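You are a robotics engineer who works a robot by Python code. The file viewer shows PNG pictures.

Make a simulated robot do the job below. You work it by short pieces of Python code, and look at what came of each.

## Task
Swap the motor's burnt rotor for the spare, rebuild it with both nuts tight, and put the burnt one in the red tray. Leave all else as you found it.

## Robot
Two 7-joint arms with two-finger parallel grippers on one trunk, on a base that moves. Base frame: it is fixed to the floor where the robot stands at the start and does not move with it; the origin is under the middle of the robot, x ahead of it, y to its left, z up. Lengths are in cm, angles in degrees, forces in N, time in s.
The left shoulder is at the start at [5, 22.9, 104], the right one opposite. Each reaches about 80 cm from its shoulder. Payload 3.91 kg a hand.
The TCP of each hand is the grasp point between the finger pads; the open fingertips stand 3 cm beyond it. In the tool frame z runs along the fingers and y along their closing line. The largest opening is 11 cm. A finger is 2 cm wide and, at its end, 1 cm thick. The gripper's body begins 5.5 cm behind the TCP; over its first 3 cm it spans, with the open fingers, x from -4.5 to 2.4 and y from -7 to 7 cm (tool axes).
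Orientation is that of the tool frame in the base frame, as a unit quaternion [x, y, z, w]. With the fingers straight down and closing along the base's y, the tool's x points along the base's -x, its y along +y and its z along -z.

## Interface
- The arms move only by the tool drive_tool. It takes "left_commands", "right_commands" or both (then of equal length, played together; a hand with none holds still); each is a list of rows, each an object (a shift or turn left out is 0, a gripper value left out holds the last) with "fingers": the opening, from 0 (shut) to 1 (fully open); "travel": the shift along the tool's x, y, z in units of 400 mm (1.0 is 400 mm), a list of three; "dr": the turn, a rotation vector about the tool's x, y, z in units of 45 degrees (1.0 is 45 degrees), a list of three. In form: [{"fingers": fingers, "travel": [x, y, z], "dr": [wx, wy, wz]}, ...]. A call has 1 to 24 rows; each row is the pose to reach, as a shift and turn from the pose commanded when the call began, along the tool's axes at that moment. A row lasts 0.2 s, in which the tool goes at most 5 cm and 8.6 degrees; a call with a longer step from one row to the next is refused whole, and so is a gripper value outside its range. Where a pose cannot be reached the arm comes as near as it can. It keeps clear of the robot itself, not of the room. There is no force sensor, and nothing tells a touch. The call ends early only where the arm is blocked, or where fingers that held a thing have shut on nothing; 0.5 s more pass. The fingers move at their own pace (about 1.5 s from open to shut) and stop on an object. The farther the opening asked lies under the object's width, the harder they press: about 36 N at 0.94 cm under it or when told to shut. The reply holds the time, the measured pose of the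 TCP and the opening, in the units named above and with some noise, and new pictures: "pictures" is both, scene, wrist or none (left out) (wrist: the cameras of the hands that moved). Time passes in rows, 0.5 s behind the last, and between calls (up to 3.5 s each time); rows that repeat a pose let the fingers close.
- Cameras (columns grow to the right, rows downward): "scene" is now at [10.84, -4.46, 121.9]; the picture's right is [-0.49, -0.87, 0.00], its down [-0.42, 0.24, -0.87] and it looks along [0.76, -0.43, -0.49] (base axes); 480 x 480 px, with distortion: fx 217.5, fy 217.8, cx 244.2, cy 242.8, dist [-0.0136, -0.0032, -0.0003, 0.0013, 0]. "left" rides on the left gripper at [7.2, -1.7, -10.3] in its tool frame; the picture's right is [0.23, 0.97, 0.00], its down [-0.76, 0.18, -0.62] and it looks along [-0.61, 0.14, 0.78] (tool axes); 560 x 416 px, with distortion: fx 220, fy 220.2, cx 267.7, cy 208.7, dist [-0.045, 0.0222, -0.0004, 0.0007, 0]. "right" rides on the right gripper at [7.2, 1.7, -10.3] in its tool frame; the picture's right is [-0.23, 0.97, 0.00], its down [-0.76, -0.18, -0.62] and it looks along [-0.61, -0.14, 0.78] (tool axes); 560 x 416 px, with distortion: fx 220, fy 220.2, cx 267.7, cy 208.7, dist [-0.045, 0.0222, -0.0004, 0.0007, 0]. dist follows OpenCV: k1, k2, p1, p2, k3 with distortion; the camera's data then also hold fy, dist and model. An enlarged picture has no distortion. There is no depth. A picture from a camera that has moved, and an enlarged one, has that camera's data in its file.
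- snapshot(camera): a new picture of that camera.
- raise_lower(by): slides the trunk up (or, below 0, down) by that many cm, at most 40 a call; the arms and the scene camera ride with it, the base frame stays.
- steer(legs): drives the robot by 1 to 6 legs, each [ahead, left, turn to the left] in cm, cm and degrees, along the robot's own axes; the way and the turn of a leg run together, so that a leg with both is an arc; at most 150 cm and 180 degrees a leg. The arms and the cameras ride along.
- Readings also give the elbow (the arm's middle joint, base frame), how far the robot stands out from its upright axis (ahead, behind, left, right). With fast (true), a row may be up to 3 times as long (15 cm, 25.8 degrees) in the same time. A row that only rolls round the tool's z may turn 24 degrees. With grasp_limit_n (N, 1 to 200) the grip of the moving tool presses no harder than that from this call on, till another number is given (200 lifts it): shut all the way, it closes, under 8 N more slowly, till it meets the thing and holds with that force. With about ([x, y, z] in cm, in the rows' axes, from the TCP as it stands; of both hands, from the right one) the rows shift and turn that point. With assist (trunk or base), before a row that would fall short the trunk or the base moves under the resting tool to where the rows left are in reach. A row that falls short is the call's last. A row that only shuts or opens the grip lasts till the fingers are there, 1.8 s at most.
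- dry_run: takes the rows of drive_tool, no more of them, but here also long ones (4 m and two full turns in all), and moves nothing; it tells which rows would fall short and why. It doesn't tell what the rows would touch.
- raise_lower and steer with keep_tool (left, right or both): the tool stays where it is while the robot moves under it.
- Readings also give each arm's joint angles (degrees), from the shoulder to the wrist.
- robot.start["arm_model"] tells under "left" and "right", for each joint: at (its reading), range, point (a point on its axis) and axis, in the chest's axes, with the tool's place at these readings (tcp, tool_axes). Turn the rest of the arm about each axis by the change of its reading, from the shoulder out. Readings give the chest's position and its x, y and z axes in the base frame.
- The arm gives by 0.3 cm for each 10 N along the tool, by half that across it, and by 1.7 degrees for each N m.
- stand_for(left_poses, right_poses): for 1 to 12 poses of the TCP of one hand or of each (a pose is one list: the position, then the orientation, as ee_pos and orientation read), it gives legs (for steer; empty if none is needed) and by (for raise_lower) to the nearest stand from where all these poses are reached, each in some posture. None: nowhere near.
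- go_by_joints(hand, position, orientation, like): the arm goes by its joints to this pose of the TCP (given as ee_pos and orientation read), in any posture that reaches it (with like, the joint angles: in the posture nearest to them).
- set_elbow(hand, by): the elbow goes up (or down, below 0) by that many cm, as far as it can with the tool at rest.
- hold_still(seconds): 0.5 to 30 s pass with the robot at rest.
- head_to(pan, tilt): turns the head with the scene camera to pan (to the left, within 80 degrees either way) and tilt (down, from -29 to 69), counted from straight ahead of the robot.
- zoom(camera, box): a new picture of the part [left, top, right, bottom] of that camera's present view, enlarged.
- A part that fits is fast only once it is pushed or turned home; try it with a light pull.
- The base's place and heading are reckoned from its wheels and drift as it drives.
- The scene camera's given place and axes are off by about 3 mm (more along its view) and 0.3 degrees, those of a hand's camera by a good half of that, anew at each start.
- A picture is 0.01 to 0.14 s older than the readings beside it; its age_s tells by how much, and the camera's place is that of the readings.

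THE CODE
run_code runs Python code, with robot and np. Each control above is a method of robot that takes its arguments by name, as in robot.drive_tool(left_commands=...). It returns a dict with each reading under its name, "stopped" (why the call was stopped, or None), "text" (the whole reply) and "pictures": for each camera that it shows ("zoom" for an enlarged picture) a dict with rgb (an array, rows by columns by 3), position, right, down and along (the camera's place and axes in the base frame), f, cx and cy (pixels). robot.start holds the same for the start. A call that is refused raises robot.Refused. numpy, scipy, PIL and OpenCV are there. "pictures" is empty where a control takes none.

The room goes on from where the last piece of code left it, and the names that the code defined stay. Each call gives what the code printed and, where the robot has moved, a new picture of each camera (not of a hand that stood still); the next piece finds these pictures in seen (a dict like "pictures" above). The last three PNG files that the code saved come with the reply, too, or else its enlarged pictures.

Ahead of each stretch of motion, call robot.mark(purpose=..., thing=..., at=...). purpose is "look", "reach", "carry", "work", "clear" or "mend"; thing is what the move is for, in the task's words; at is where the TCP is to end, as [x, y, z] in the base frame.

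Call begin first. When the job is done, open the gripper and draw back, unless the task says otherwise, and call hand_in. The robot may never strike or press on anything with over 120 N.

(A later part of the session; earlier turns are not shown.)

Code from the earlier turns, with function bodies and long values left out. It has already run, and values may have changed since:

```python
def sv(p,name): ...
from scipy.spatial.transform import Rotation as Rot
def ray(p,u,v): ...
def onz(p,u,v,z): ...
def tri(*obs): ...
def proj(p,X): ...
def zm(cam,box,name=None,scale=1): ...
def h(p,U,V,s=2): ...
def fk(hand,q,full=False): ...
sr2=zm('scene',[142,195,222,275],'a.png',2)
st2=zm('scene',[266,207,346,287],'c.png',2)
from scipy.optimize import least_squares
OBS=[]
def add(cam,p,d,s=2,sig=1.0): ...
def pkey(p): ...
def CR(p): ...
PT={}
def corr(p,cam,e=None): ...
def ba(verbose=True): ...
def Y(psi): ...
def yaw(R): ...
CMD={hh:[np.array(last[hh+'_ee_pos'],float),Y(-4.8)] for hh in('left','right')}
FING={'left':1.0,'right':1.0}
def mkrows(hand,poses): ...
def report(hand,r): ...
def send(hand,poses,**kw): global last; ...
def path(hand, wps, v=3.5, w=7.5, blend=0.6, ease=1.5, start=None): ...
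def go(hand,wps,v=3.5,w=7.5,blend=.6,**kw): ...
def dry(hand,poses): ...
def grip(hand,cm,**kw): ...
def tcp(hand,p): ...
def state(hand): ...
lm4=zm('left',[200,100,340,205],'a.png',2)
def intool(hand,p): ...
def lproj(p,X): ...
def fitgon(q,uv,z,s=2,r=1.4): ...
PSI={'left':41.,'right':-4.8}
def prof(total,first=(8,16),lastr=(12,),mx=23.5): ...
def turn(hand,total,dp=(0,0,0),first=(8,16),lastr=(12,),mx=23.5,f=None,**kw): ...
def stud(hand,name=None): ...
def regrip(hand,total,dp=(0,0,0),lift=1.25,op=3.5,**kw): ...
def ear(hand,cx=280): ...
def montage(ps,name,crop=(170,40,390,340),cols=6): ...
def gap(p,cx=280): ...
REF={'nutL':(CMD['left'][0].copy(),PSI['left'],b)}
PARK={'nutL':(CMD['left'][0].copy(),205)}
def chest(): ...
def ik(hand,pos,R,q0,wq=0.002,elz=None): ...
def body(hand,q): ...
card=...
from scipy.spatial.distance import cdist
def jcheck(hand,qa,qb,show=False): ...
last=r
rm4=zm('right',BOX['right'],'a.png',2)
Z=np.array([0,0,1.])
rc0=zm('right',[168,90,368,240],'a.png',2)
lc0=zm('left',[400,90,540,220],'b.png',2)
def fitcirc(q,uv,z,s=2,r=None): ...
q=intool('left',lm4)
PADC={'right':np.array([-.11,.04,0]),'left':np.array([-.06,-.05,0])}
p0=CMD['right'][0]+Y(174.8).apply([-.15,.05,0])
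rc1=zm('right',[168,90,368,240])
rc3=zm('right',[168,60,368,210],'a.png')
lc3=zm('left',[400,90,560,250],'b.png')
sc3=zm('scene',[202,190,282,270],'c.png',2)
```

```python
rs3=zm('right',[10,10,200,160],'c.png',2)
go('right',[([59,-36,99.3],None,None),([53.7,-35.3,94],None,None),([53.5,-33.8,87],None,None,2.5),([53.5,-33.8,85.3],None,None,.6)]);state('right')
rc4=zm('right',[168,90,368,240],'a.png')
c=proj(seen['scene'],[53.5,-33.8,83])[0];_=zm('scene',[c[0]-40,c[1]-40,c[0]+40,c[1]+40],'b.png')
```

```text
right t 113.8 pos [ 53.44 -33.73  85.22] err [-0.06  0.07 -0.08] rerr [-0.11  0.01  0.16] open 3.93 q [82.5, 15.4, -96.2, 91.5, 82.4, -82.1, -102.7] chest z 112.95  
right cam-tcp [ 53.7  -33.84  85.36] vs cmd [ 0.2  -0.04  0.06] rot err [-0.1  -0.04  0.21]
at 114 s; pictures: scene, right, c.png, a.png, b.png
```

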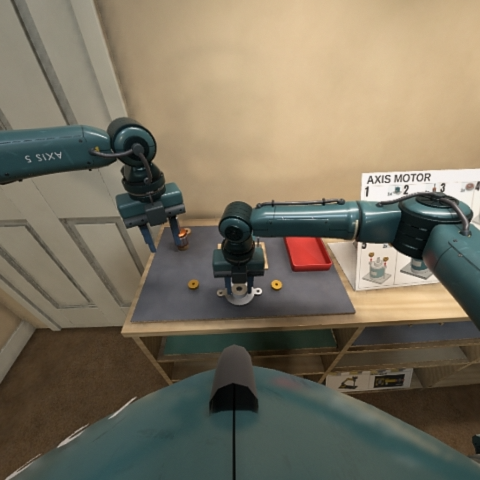

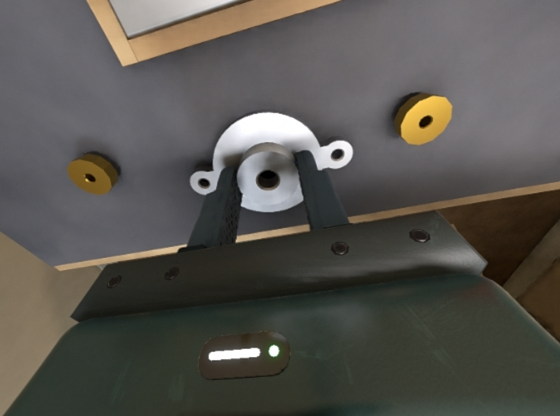

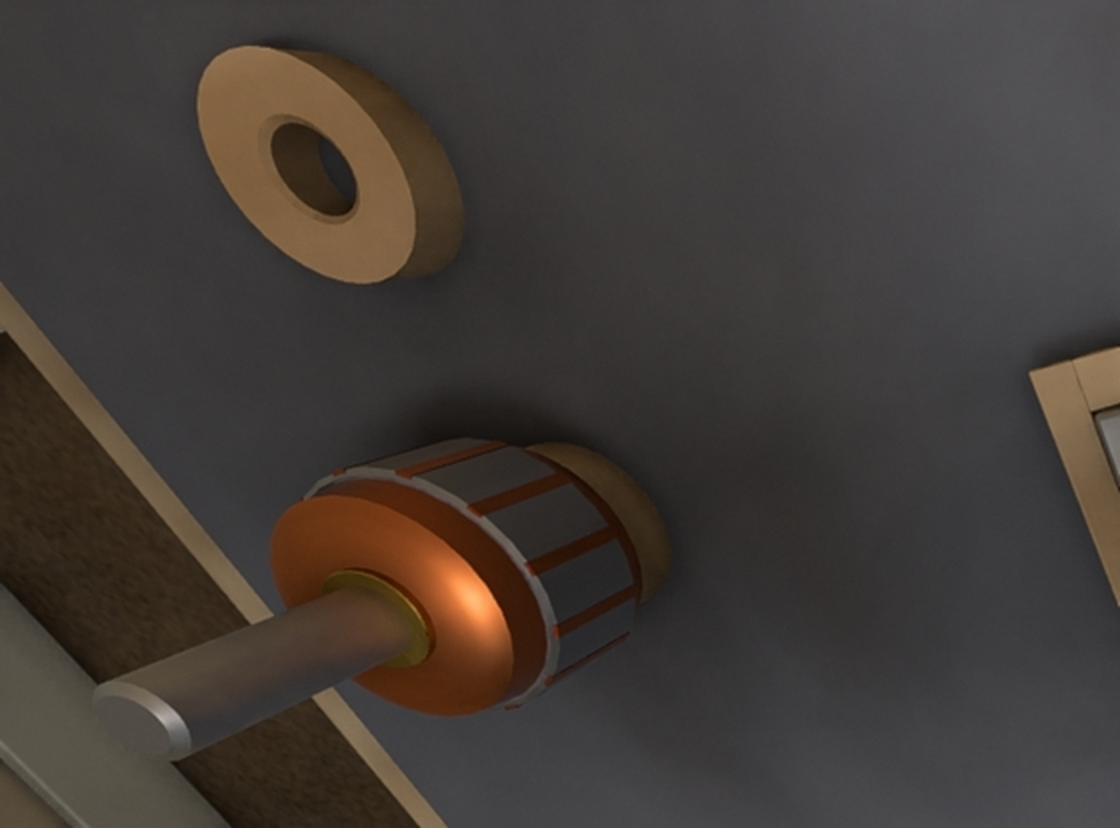

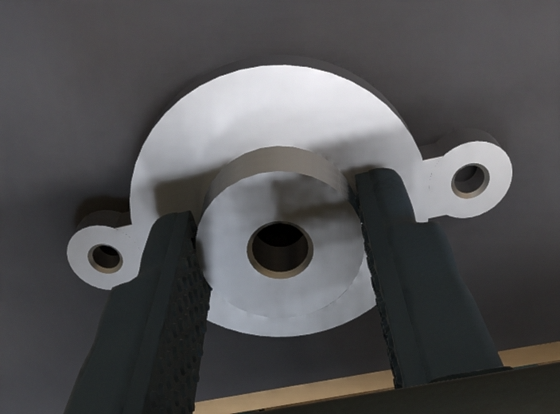

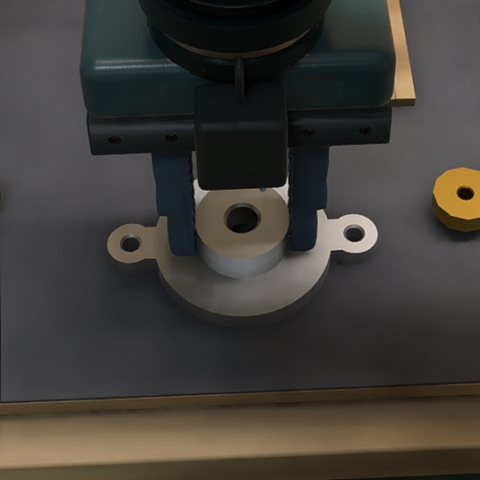

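```python
add('right',rs3,dict(spare=(133,724),ring2=(311,170),frBL=(1029,372)),sig=1.5)
add('right',rc3,dict(frBL=(68.5,47),stR=(424,189)),s=1)
add('scene',sc3,dict(stL=(264,505),stR=(683,491),frBL=(193,642),frBR=(746,625),brg=(475,547),hous=(475,574)))
add('left',lc3,dict(stL=(291,131),frFL=(25,116),frFR=(183,269),brg=(324,192)),s=1,sig=1.5)
add('right',rc0,dict(stR=(977,425),shaft=(572,651),boss=(569,512)))
add('left',lc0,dict(stL=(463,325),frFR=(191,662)))
OBS[:]=[o for o in OBS if o[0]!='hous']
ba(['stL','stR','shaft','brg','spare','collar','ring2','frFLb'])
q=corr(sc3,'scene');print('housing top',[(z,proj(q,[66.7,-36.14,z])[0]*2+.5,proj(q,[66.7-3.57,-36.14+.42,z])[0]*2+.5) for z in(88.8,)])
PARK['cap']=(CMD['right'][0].copy(),174.8)
robot.mark(purpose='clear',thing='end cap',at=[53.5,-34,90])
grip('right',5.4);rc5=zm('right',[168,90,368,240],'c.png')
robot.mark(purpose='reach',thing='bearing',at=[66.7,-36.1,92])
B0=np.array([66.6,-36.1,0])
go('right',[([53.6,-34,89.5],None,5.4,2.5),([59,-36,97],None,4.6),(B0+97.2*Z,None,4.3),(B0+93.6*Z,None,4.2,2),(B0+92.0*Z,None,4.2,.8)]);state('right')
rb0=zm('right',[208,120,328,210],'a.png',2)
sb0=zm('scene',[202,200,282,280],'b.png',2)
```

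```text
brg [ 66.78 -36.15  89.47] [0.06 0.06 0.15]
collar [ 73.4  -18.12  88.02] [0.09 0.08 0.17]
frFLb [ 61.82 -28.21  81.21] [0.03 0.03 0.14]
ring2 [ 79.82 -18.84  82.7 ] [0.08 0.08 0.17]
shaft [ 66.72 -36.15  93.76] [0.03 0.03 0.12]
spare [ 73.41 -18.16  93.01] [0.06 0.07 0.14]
stL [ 67.16 -31.33  90.92] [0.04 0.05 0.14]
stR [ 66.32 -40.92  90.98] [0.04 0.04 0.13]
rms 0.43536651651323705 worst [('labBL', 'left', array([0.2, 3. ])), ('ring2', 'scene', array([-1.5 , -0.07])), ('frBR', 'scene', array([-1.34,  0.1 ]))]
scene [ 0.19  0.37 -0.34 -0.2  -0.24  0.04] [0.12 0.15 0.11 0.12 0.11 0.09]
left [-0.07 -0.05 -0.02 -0.14  0.04 -0.05] [0.04 0.08 0.1  0.07 0.06 0.08]
right [ 0.02  0.11 -0.02  0.06  0.12 -0.02] [0.04 0.09 0.1  0.1  0.08 0.08]
housing top [(88.8, array([475.6 , 570.67]), array([476.8 , 675.26]))]
right t 114.3 pos [ 53.45 -33.72  85.22] err [-0.05  0.08 -0.08] rerr [-0.11  0.01  0.16] open 5.43 q [82.5, 15.4, -96.2, 91.5, 82.3, -82.1, -102.7] chest z 112.95  
right t 117.4 pos [ 66.63 -36.07  91.9 ] err [ 0.03  0.03 -0.1 ] rerr [0.12 0.11 0.04] open 4.37 q [88.4, 4.7, -91.3, 54.1, 89.8, -87.9, -130.3] chest z 112.98  
right cam-tcp [ 66.84 -36.07  92.  ] vs cmd [0.24 0.03 0.  ] rot err [0.07 0.17 0.09]
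at 117 s; pictures: scene, right, c.png, a.png, b.png
```

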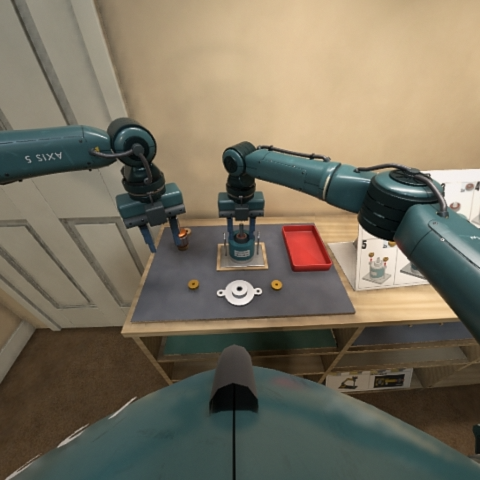

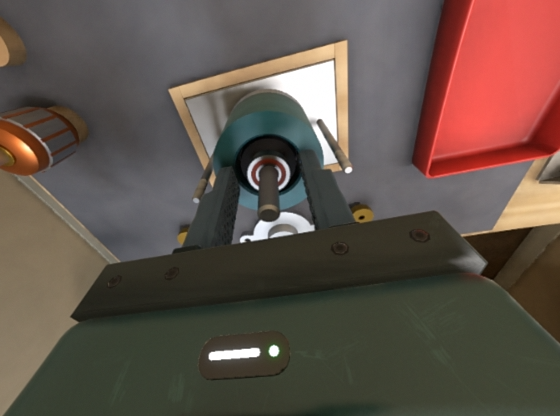

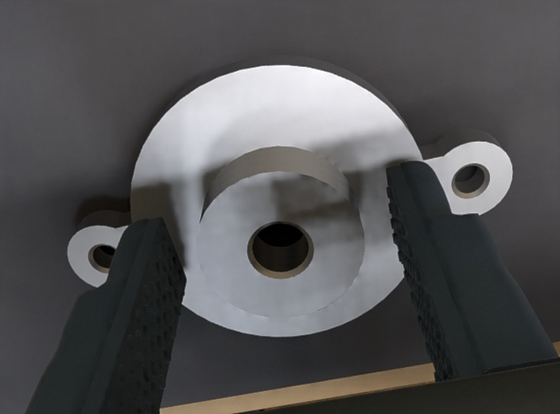

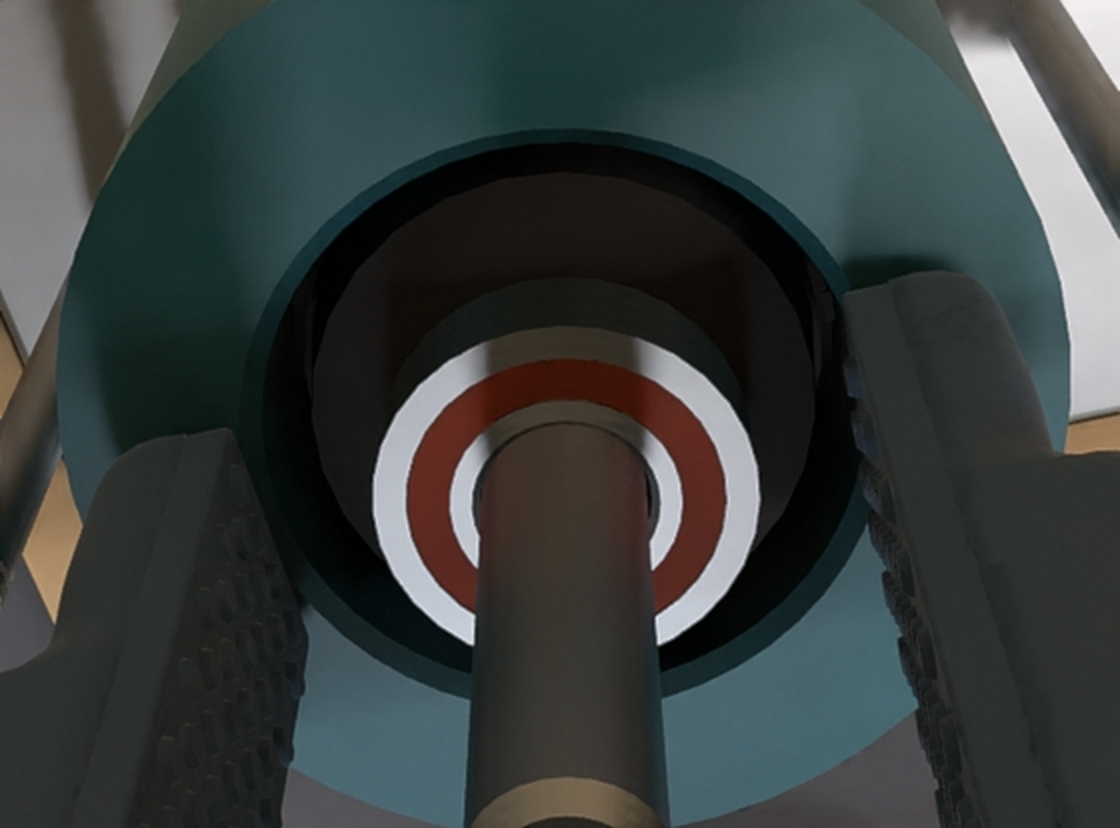

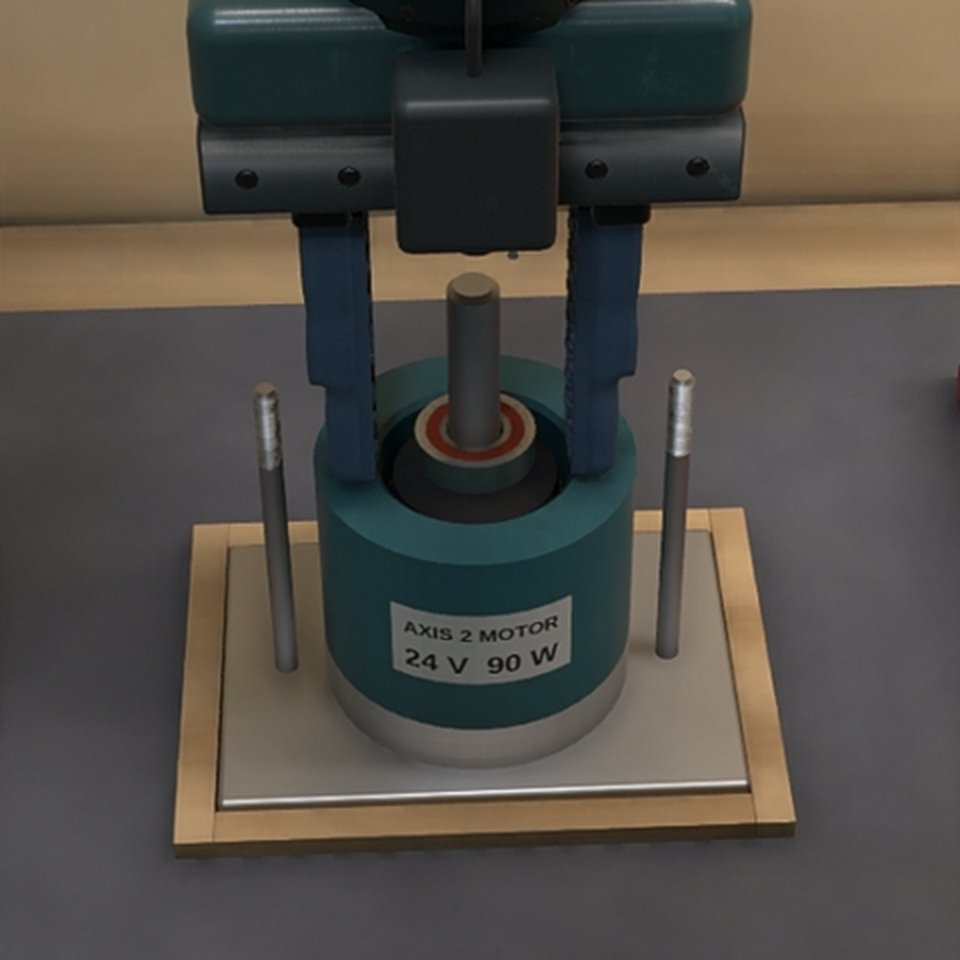

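```python
def padc():
    q=intool('right',rc0);a=[onz(*h(q,*u),3.0) for u in [(329,434),(769,337)]]
    PADC['right']=np.array([(a[0][0]+a[1][0])/2-.99,(a[0][1]+a[1][1])/2,0])
    q=intool('left',lm4);a=[onz(*h(q,*u),3.0) for u in [(322,419),(808,525)]]
    PADC['left']=np.array([(a[0][0]+a[1][0])/2-.99,(a[0][1]+a[1][1])/2,0]);print(PADC)
padc()
q=intool('right',rb0)
print([onz(*h(q,*u),3.0) for u in [(232,429),(841,293),(308,625)]])
print('bearing');fitcirc(q,[(565,326),(373,497),(761,497),(430,371),(700,370),(470,643),(662,644),(400,585),(735,583)],2.4,r=1.4)
print('housing');fitcirc(q,[(57,370),(1071,360),(135,132),(990,128),(300,772),(880,738),(240,22),(890,24),(460,824)],3.2,r=3.6)
print('bore');fitcirc(q,[(565,127),(240,400),(340,205),(790,207),(470,697),(665,698),(330,627),(820,608)],3.2)
```

```text
{'right': array([-0.16,  0.04,  0.  ]), 'left': array([-0.06, -0.05,  0.  ])}
[array([ 0.83, -2.23,  3.  ]), array([0.87, 2.31, 3.  ]), array([-0.95, -2.21,  3.  ])]
bearing
   if r= 1.4 [0.03 0.12 2.3 ]
circle z 2.4 [-0.03  0.11  1.41] res 0.016
housing
   if r= 3.6 [0.37 0.18 2.51]
circle z 3.2 [0.02 0.1  3.79] res 0.034
bore
circle z 3.2 [0.01 0.11 2.46] res 0.036
at 117 s; pictures: none, as the robot has not moved
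```

```python
p0=CMD['right'][0]+Y(174.8).apply([.16,.06,.1])
send('right',[(p0,Y(174.8),3.6/11),(p0,Y(174.8),0.)]);state('right')
rb1=zm('right',[208,120,328,210],'a.png');REF['brg']=(p0.copy(),174.8,rb1)
robot.mark(purpose='carry',thing='bearing',at=[66.7,-36.1,98.5])
send('right',[(p0+z*Z,Y(174.8),None) for z in(.15,.4,.8,1.3)]);state('right')
rb2=zm('right',[208,120,328,210],'b.png')
_=zm('scene',[202,200,282,280],'c.png',2)
```

```text
right t 118.0 pos [ 66.69 -36.2   91.88] err [-0.06 -0.03 -0.02] rerr [0.12 0.11 0.04] open 2.7 q [88.3, 4.7, -91.3, 53.6, 89.7, -87.9, -130.7] chest z 112.98  
right cam-tcp [ 66.88 -36.31  91.83] vs cmd [ 0.12 -0.14 -0.07] rot err [ 0.13  0.25 -0.  ]
right t 119.2 pos [ 66.83 -36.12  93.14] err [ 0.08  0.05 -0.06] rerr [0.12 0.11 0.04] open 2.7 q [89.3, 4.6, -90.5, 53.5, 90.0, -89.2, -130.7] chest z 112.98  
right cam-tcp [ 67.02 -36.23  93.15] vs cmd [ 0.27 -0.06 -0.05] rot err [ 0.13  0.21 -0.01]
at 119 s; pictures: scene, right, a.png, b.png, c.png
```

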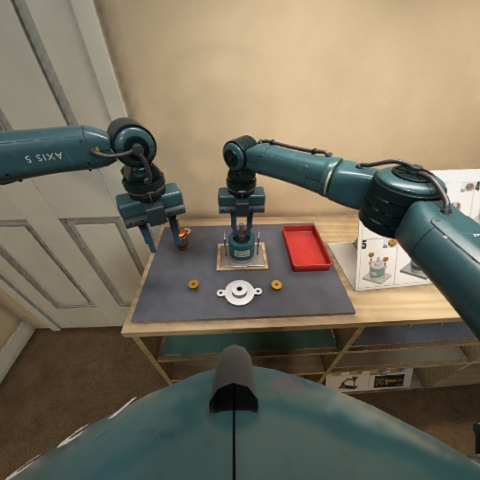

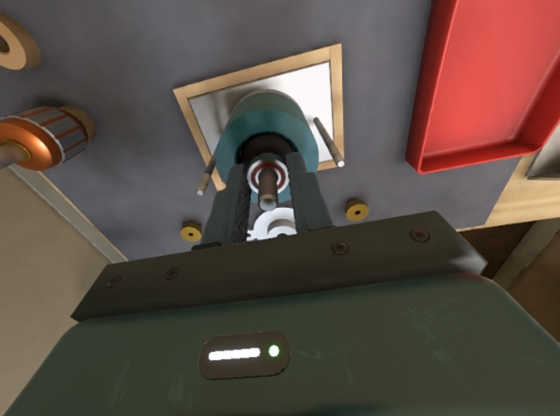

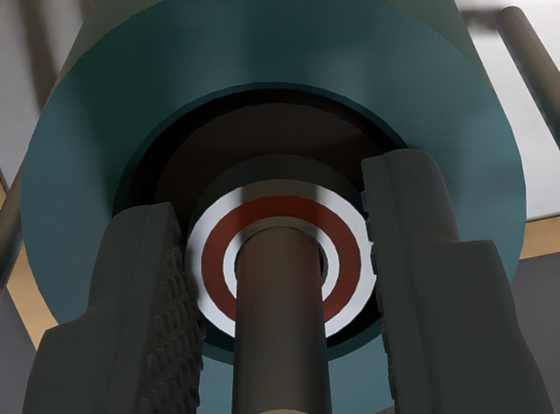

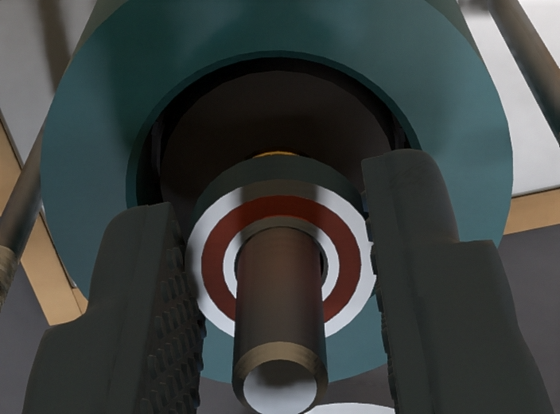

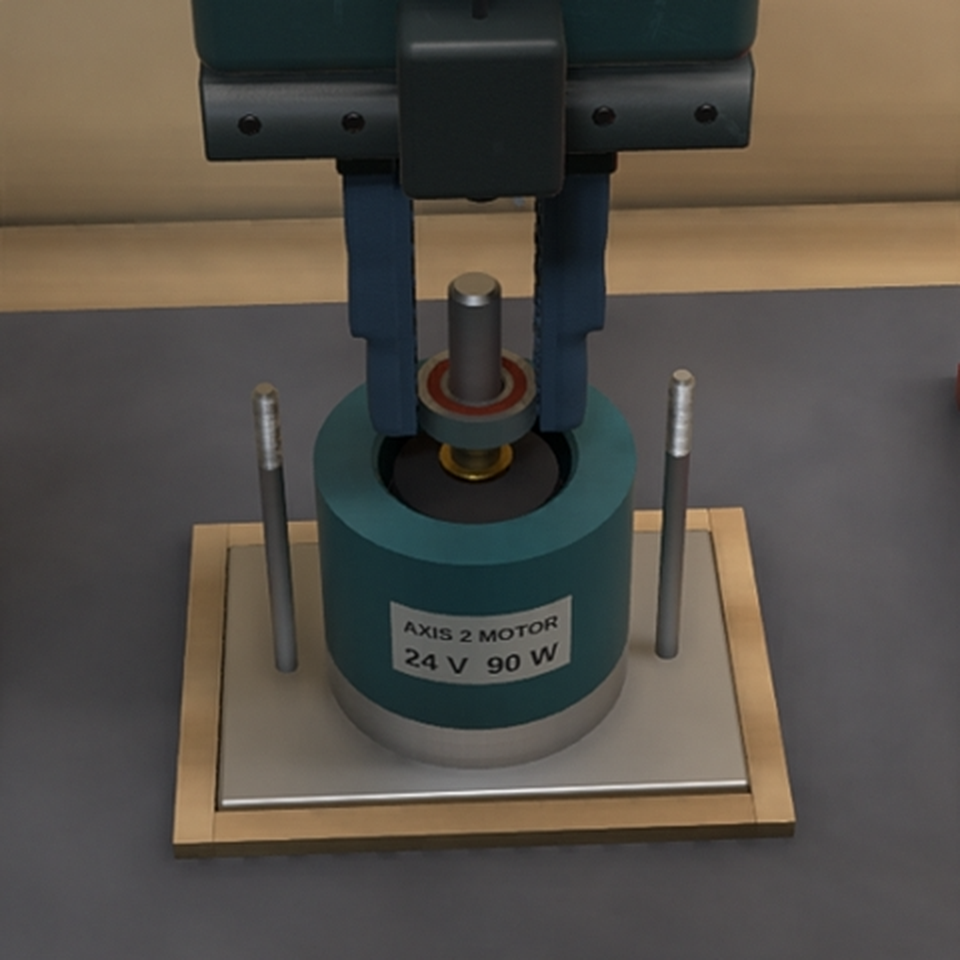

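```python
def send2(L,R,**kw):
    global last
    n=max(len(L),len(R));L=L+[L[-1]]*(n-len(L));R=R+[R[-1]]*(n-len(R))
    for i in range(0,n,24):
        a,b=L[i:i+24],R[i:i+24]
        r=robot.drive_tool(left_commands=mkrows('left',a),right_commands=mkrows('right',b),**kw);last=r
        for hand,ch in(('left',a),('right',b)):
            CMD[hand]=[np.array(ch[-1][0],float),ch[-1][1]]
            for c in ch:
                if c[2] is not None: FING[hand]=c[2]
            report(hand,r)
        if r['stopped']: print(r['text']); raise RuntimeError('stopped')
def wait(hand,n): return [(CMD[hand][0].copy(),CMD[hand][1],None)]*n
HL=np.array([[x,y,z] for x in(-2.6,2.6) for y in(-7,-3.5,0,3.5,7) for z in(-5.5,-8,-11)]+[[0,3.5,3],[0,-3.5,3],[-4.5,0,-7],[10.5,3.5,-11],[10.5,-3.5,-11],[9,0,-14],[4,0,-19],[-4,0,-19],[0,4,-19],[0,-4,-19]])
def clear2(L,R):
    n=max(len(L),len(R));L=L+[L[-1]]*(n-len(L));R=R+[R[-1]]*(n-len(R))
    print(n,'rows; hands apart',np.array([cdist(a[0]+a[1].apply(HL),b[0]+b[1].apply(HL)).min() for a,b in zip(L,R)]).round(0),'card',min(cdist(b[0]+b[1].apply(HL),card).min() for b in R+L).round(1))
q=corr(st2,'scene');print('tray rim',[onz(*h(q,*u),83.7) for u in[(195,226),(580,215),(797,686),(330,701)]],'foot',[onz(*h(q,*u),81.21) for u in[(325,781),(757,769)]])
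Rp=path('right',[(p0+7*Z,None,None,1.4),([58,-43,101],None,None),([43,-57,102],Y(168),None),([39,-67,102],Y(160),None)])
L0=np.array([66.72,-36.15,0])-[.1,-.04,0]
Lp=wait('left',9)+path('left',[(L0+[-1.5,3.2,98.8],Y(180),3.2),(L0+97.8*Z,Y(175),3.2)],v=3.)
clear2(Lp,Rp);dry('right',Rp);dry('left',Lp)
robot.mark(purpose='carry',thing='bearing',at=[39,-67,102])
send2(Lp,Rp);PSI.update(left=175,right=160);state('left')
lr3=zm('left',[208,110,328,200],'a.png',2)
```

```text
tray rim [array([ 76.86, -51.26,  83.7 ]), array([ 75.84, -62.22,  83.7 ]), array([ 57.91, -60.55,  83.7 ]), array([ 58.95, -49.65,  83.7 ])] foot [array([ 58.62, -49.81,  81.21]), array([ 57.58, -60.1 ,  81.21])]
19 rows; hands apart [ 6.  6.  6.  6.  6.  7.  7.  9. 11. 13. 14. 15. 16. 18. 20. 22. 24. 26.
 27.] card 9.7
19 rows; every row is in reach
18 rows; left hand would fall short: row 14, 15, 16, 17, 18 (row 14: the arm would meet the other arm; short by 1.3 cm and 2.0 degrees; no clear posture reaches the last pose from here; it does with the base 0.0 cm ahead and -10.0 to the left; with assist the robot looks for a place from which the rows are in reach)
left t 123.5 pos [ 66.61 -36.21  97.83] err [-0.01 -0.1   0.03] rerr [0.12 0.11 0.19] open 3.21 q [98.2, -3.9, -99.5, 44.9, -77.2, 89.0, 47.8] chest z 112.93  
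right t 123.5 pos [ 38.99 -67.22 101.9 ] err [-0.01 -0.22 -0.1 ] rerr [-0.04 -0.23 -0.04] open 2.7 q [97.2, 85.5, -80.3, 127.0, 100.6, -102.9, -122.0] chest z 112.93  
left cam-tcp [ 66.76 -36.14  97.81] vs cmd [ 0.14 -0.03  0.01] rot err [ 0.3   0.05 -0.05]
at 123 s; pictures: scene, right, left, a.png
```

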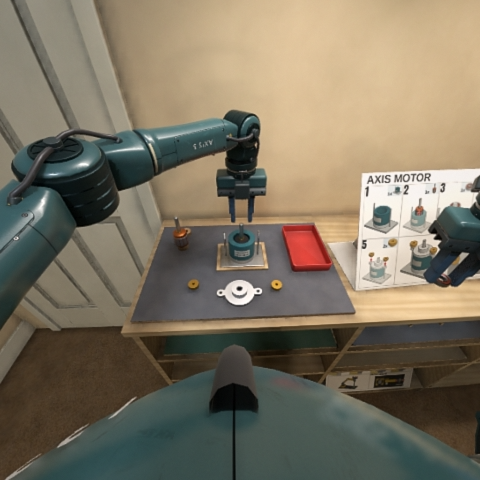

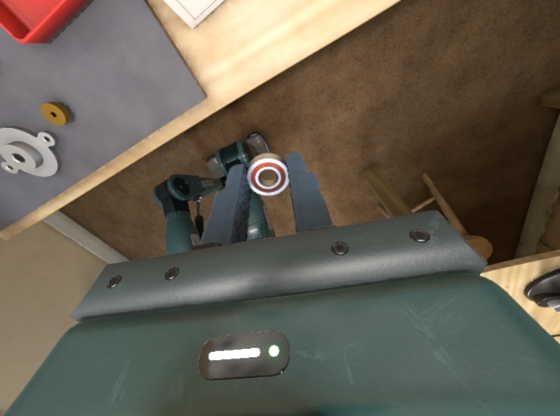

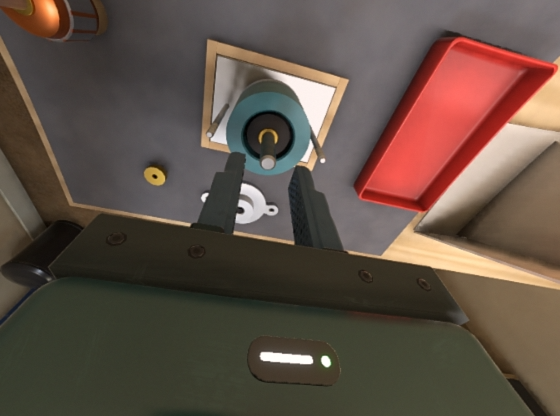

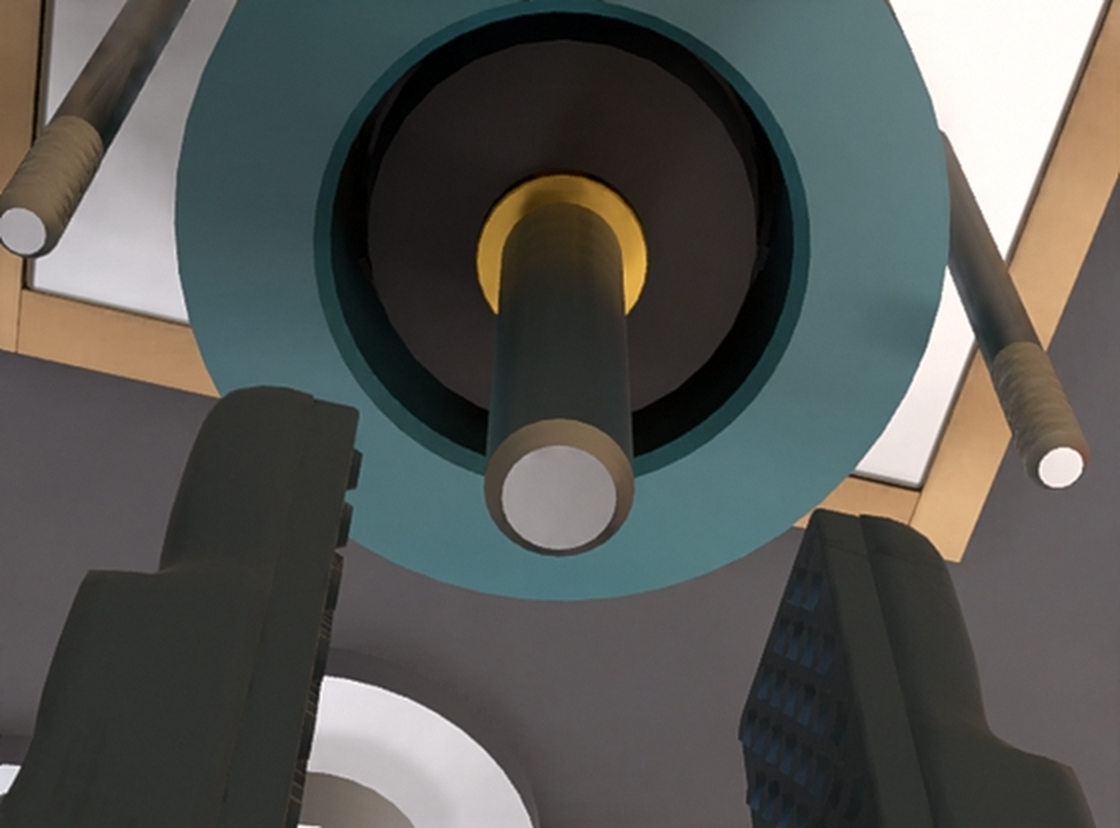

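```python
q=intool('left',lr3)
o=onz(*h(q,559,497),4.05)-PADC['left'];print('shaft',o,'collar',onz(*h(q,562,262),9.05)-PADC['left'],'studs',onz(*h(q,22,232),6.85),onz(*h(q,1060,466),6.85))
add('left',lr3,dict(shaft=(559,497),stL=(22,232),stR=(1060,466),frFR=(961,561)))
assert np.hypot(*o[:2])<.3
p1=CMD['left'][0]+Y(175).apply([o[0],o[1],0])*.8;p1[2]=92.8
robot.mark(purpose='reach',thing='burnt rotor',at=[66.7,-36.15,92.8])
ps=path('left',[(p1+1.2*Z,None,3.0,2),(p1,None,2.6,1)]);ps.append((p1,Y(175),0.));send('left',ps);state('left')
lr4=zm('left',[188,100,348,220],'a.png');REF['rot']=(p1.copy(),175,lr4)
robot.mark(purpose='carry',thing='burnt rotor',at=[63,-54.5,87.7])
send('left',[(p1+z*Z,Y(175),None) for z in(.2,.5,1.0,1.5)]);state('left')
lr5=zm('left',[188,100,348,220],'b.png')
_=zm('scene',[202,200,282,280],'c.png',2)
```

```text
shaft [ 0.12 -0.03  4.05] collar [0.12 0.   9.05] studs [ 0.06 -4.85  6.85] [0.05 4.73 6.85]
left t 125.3 pos [ 66.7  -36.14  92.9 ] err [-0.02 -0.04  0.1 ] rerr [0.23 0.1  0.19] open 1.15 q [93.6, -3.9, -101.4, 45.0, -79.3, 84.6, 47.9] chest z 112.93  
left cam-tcp [ 66.74 -36.17  93.01] vs cmd [ 0.02 -0.07  0.21] rot err [0.31 0.12 0.08]
left t 126.5 pos [ 66.9  -36.19  94.3 ] err [ 0.18 -0.09  0.  ] rerr [0.12 0.11 0.19] open 1.15 q [94.9, -4.2, -100.7, 44.5, -78.7, 86.0, 47.7] chest z 112.93  
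left cam-tcp [ 66.88 -36.26  94.42] vs cmd [ 0.16 -0.17  0.12] rot err [0.28 0.2  0.04]
at 126 s; pictures: scene, left, a.png, b.png, c.png
```

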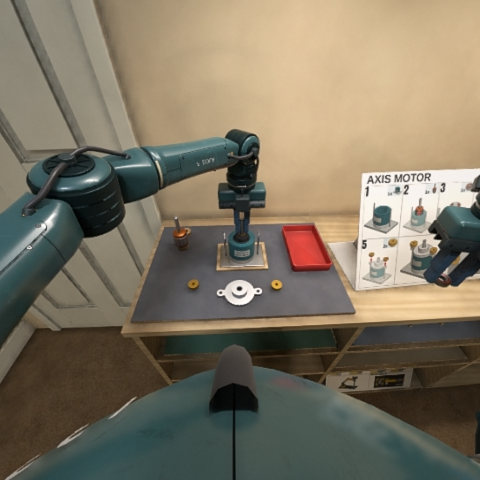

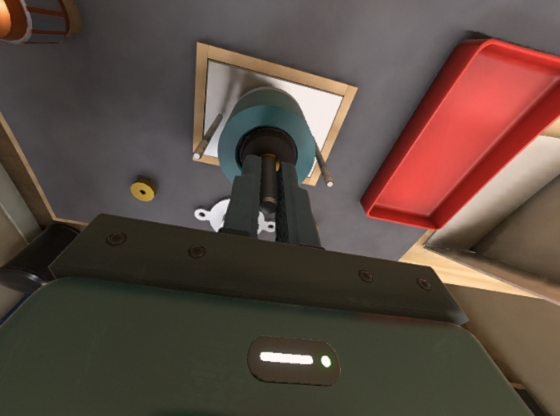

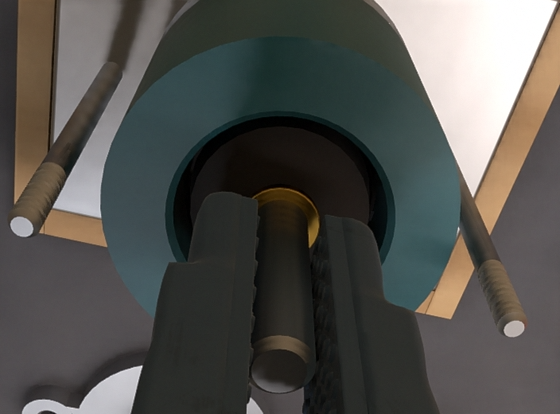

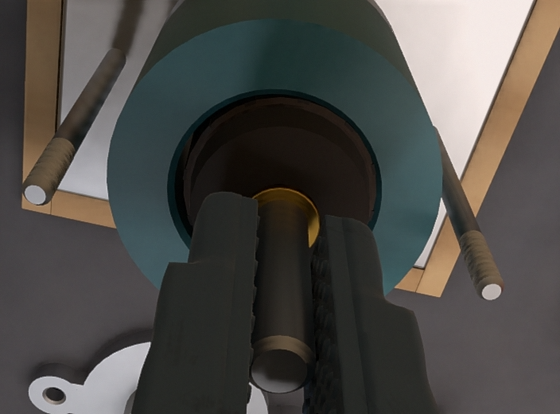

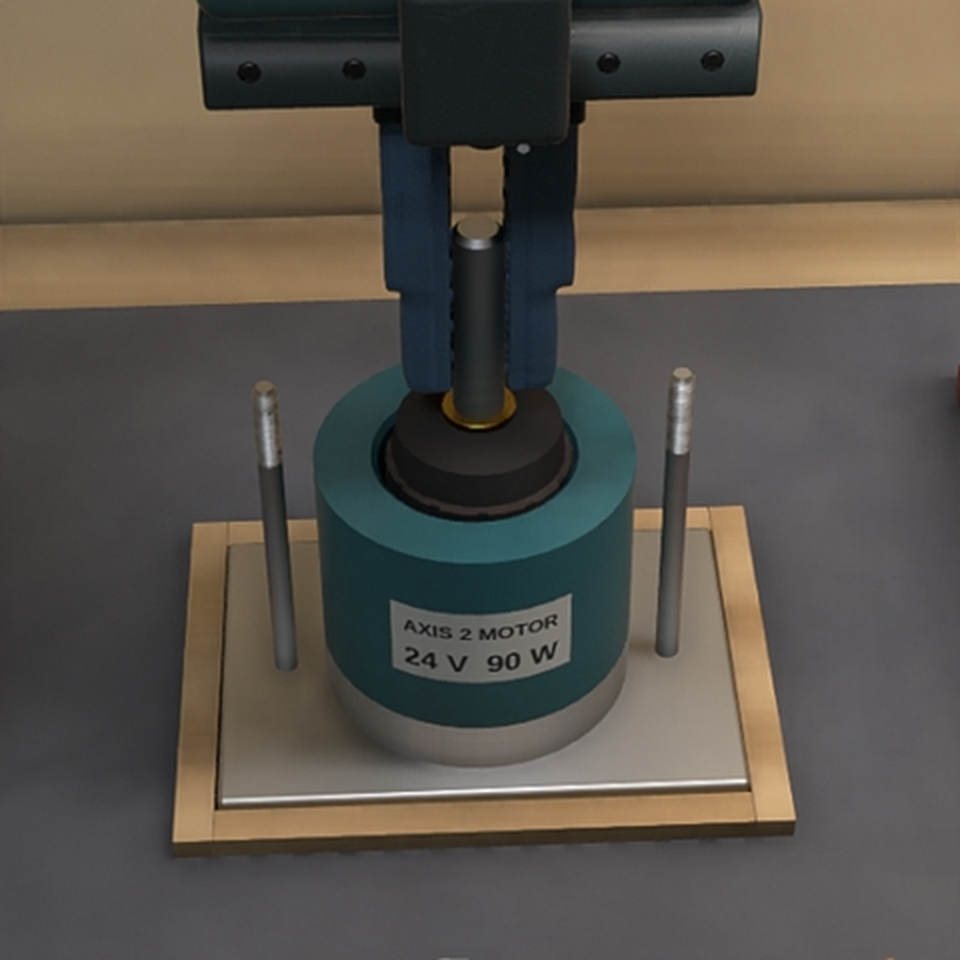

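```python
def TL(beta,tilt): return Rot.from_euler('z',beta,degrees=True)*Rot.from_euler('y',-tilt,degrees=True)*Y(180)
pT=np.array([63.3,-53.8,87.5])
ps=path('left',[(p1+7*Z,None,None,1.6),(p1+10.8*Z,None,None,2.5),([66,-46,102],TL(-18,25),None),([63.8,-53.3,95],TL(-25,55),None),(pT+1.2*Z,TL(-25,60),None,2.2),(pT,None,None,.55)])
clear2(ps,wait('right',1))
t=robot.dry_run(left_commands=mkrows('left',ps[:24]))['text'];print(len(ps),t)
if 'every row' in t:
    send('left',ps);state('left')
    _=zm('scene',[262,205,342,285],'a.png',2)
    _=zm('left',[168,50,368,200],'b.png')
    _=zm('right',[0,0,100,75],'c.png')
```

```text
20 rows; hands apart [27. 27. 27. 27. 27. 26. 24. 21. 19. 17. 15. 13. 12. 12. 12. 13. 14. 15.
 15. 15.] card 4.8
20 every row is in reach
left t 130.7 pos [ 63.28 -53.82  87.88] err [-0.02 -0.02  0.38] rerr [-0.44 -0.97  0.19] open 1.15 q [88.2, -18.3, -121.9, 66.0, -151.8, 53.3, 106.3] chest z 113.09  
left cam-tcp [ 63.36 -53.88  87.99] vs cmd [ 0.06 -0.08  0.49] rot err [-0.32 -1.07  0.18]
at 131 s; pictures: scene, left, a.png, b.png, c.png
```

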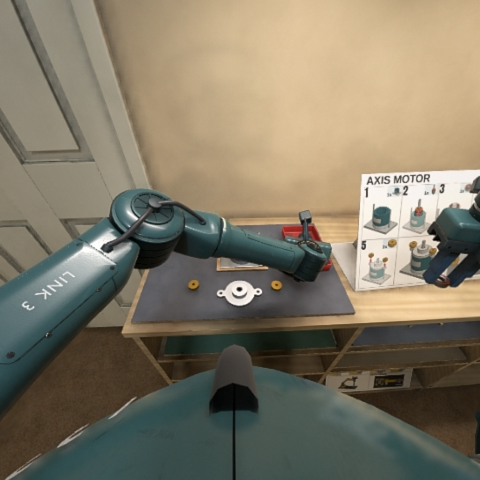

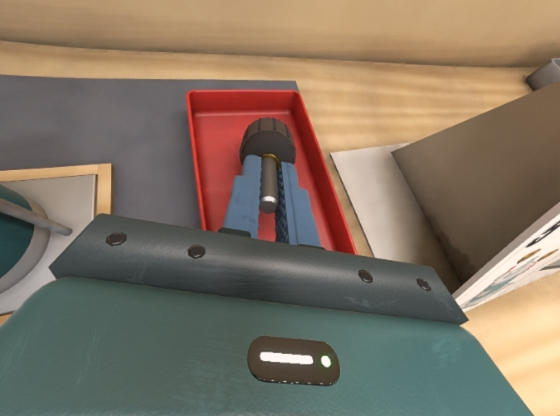

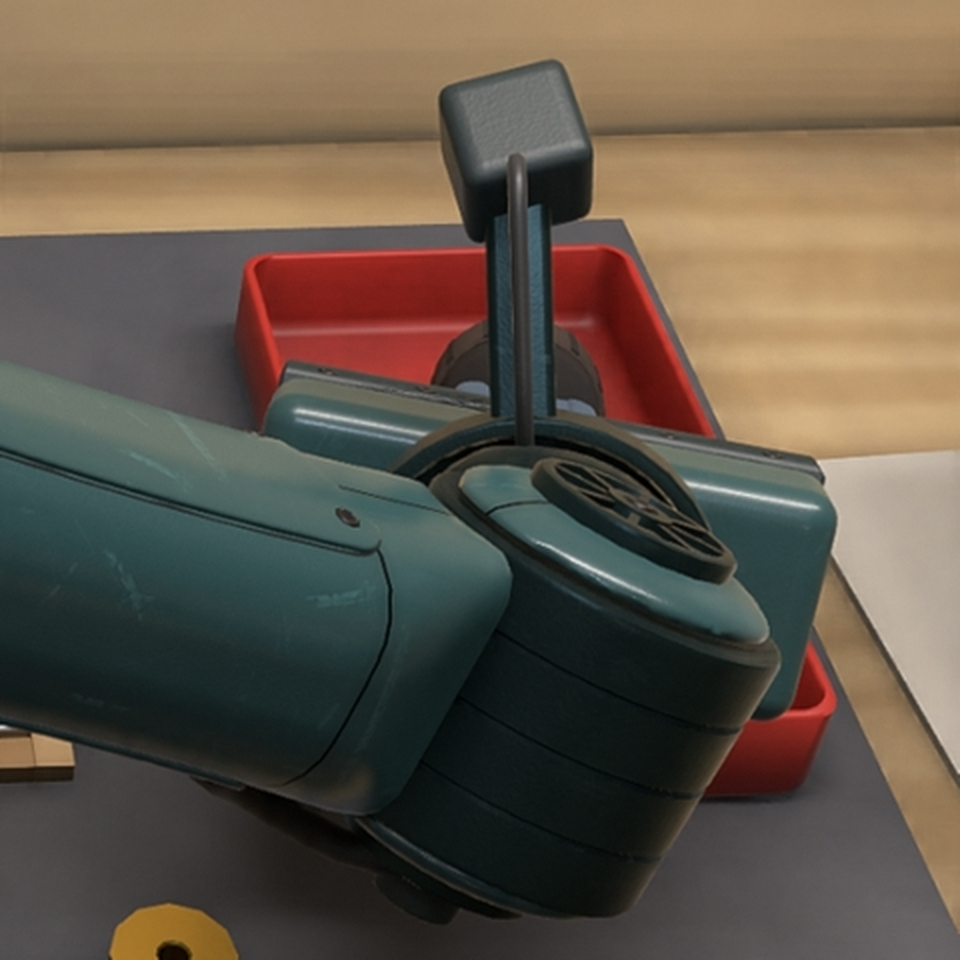

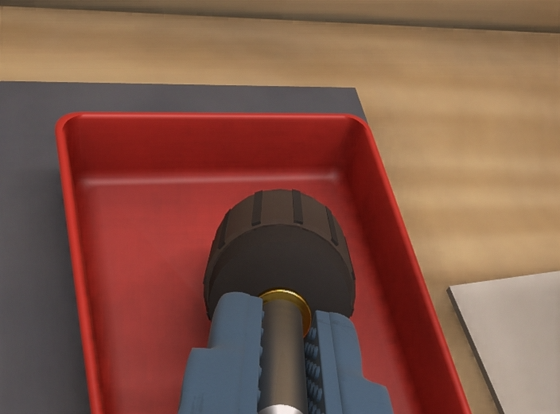

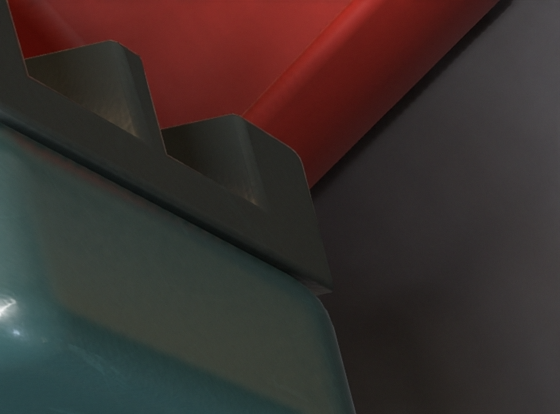

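```python
robot.mark(purpose='clear',thing='burnt rotor',at=[62,-52.5,94])
R_=CMD['left'][1]
send('left',[(pT+.35*Z,R_,None),(pT+.35*Z,R_,3.2/11)])
_=zm('left',[168,80,368,230],'b.png')
SP=PT['spare'].copy();print(SP)
S1=np.r_[SP[:2]+(p1[:2]-PT['shaft'][:2])*.5+[-.04,.02],0]
ps=path('left',[([62,-52.3,94],TL(-25,54),None,2.5),([64,-42,100.5],TL(-15,25),None),([70,-26,100.5],Y(175),None),(S1+97.2*Z,Y(175),None)])
dry('left',ps);clear2(ps,wait('right',1))
```

```text
left t 131.4 pos [ 63.43 -53.94  87.82] err [ 0.13 -0.14 -0.03] rerr [-0.01 -0.11 -0.19] open 3.18 q [88.6, -18.1, -121.6, 66.0, -150.4, 52.6, 105.0] chest z 113.08  
[ 73.41 -18.16  93.01]
16 rows; every row is in reach
16 rows; hands apart [15. 13. 12. 12. 13. 15. 17. 20. 24. 27. 31. 35. 38. 41. 44. 45.] card 5.0
at 132 s; pictures: scene, left, b.png
```

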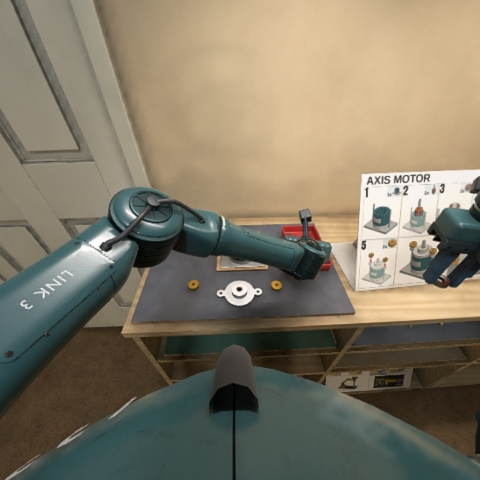

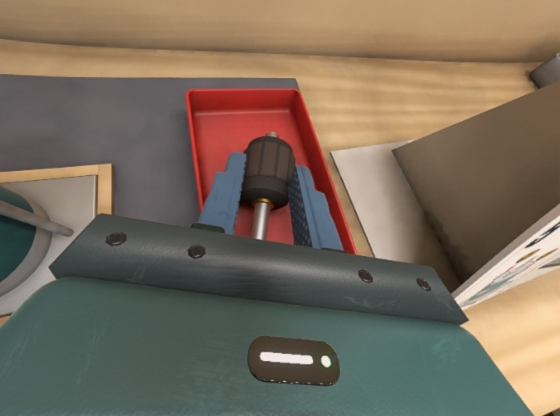

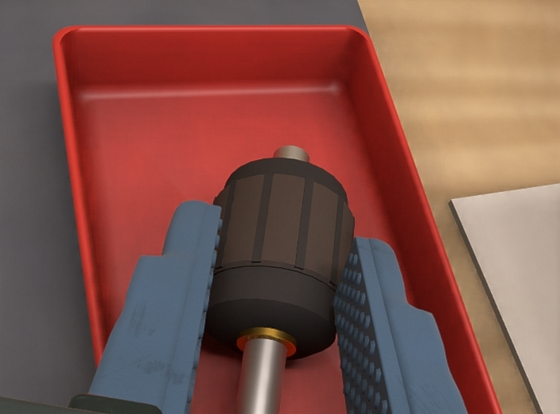

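```python
print('wall',onz(*h(corr(sr2,'scene'),560,292),80.4))
robot.mark(purpose='reach',thing='spare rotor',at=[73.4,-18.15,92.05])
send('left',ps);state('left')
ls3=zm('left',[208,110,328,200],'a.png',2)
se=zm('scene',[202,200,282,280],'b.png',2)
```

```text
wall [ 89.81 -18.72  80.4 ]
left t 135.2 pos [ 73.45 -18.27  97.3 ] err [ 0.08 -0.16  0.1 ] rerr [-0.   -0.   -0.16] open 3.18 q [97.5, 15.3, -101.3, 45.1, -78.3, 88.5, 28.7] chest z 112.92  
left cam-tcp [ 73.54 -18.27  97.15] vs cmd [ 0.16 -0.16 -0.05] rot err [-0.08  0.02 -0.12]
at 135 s; pictures: scene, left, a.png, b.png
```

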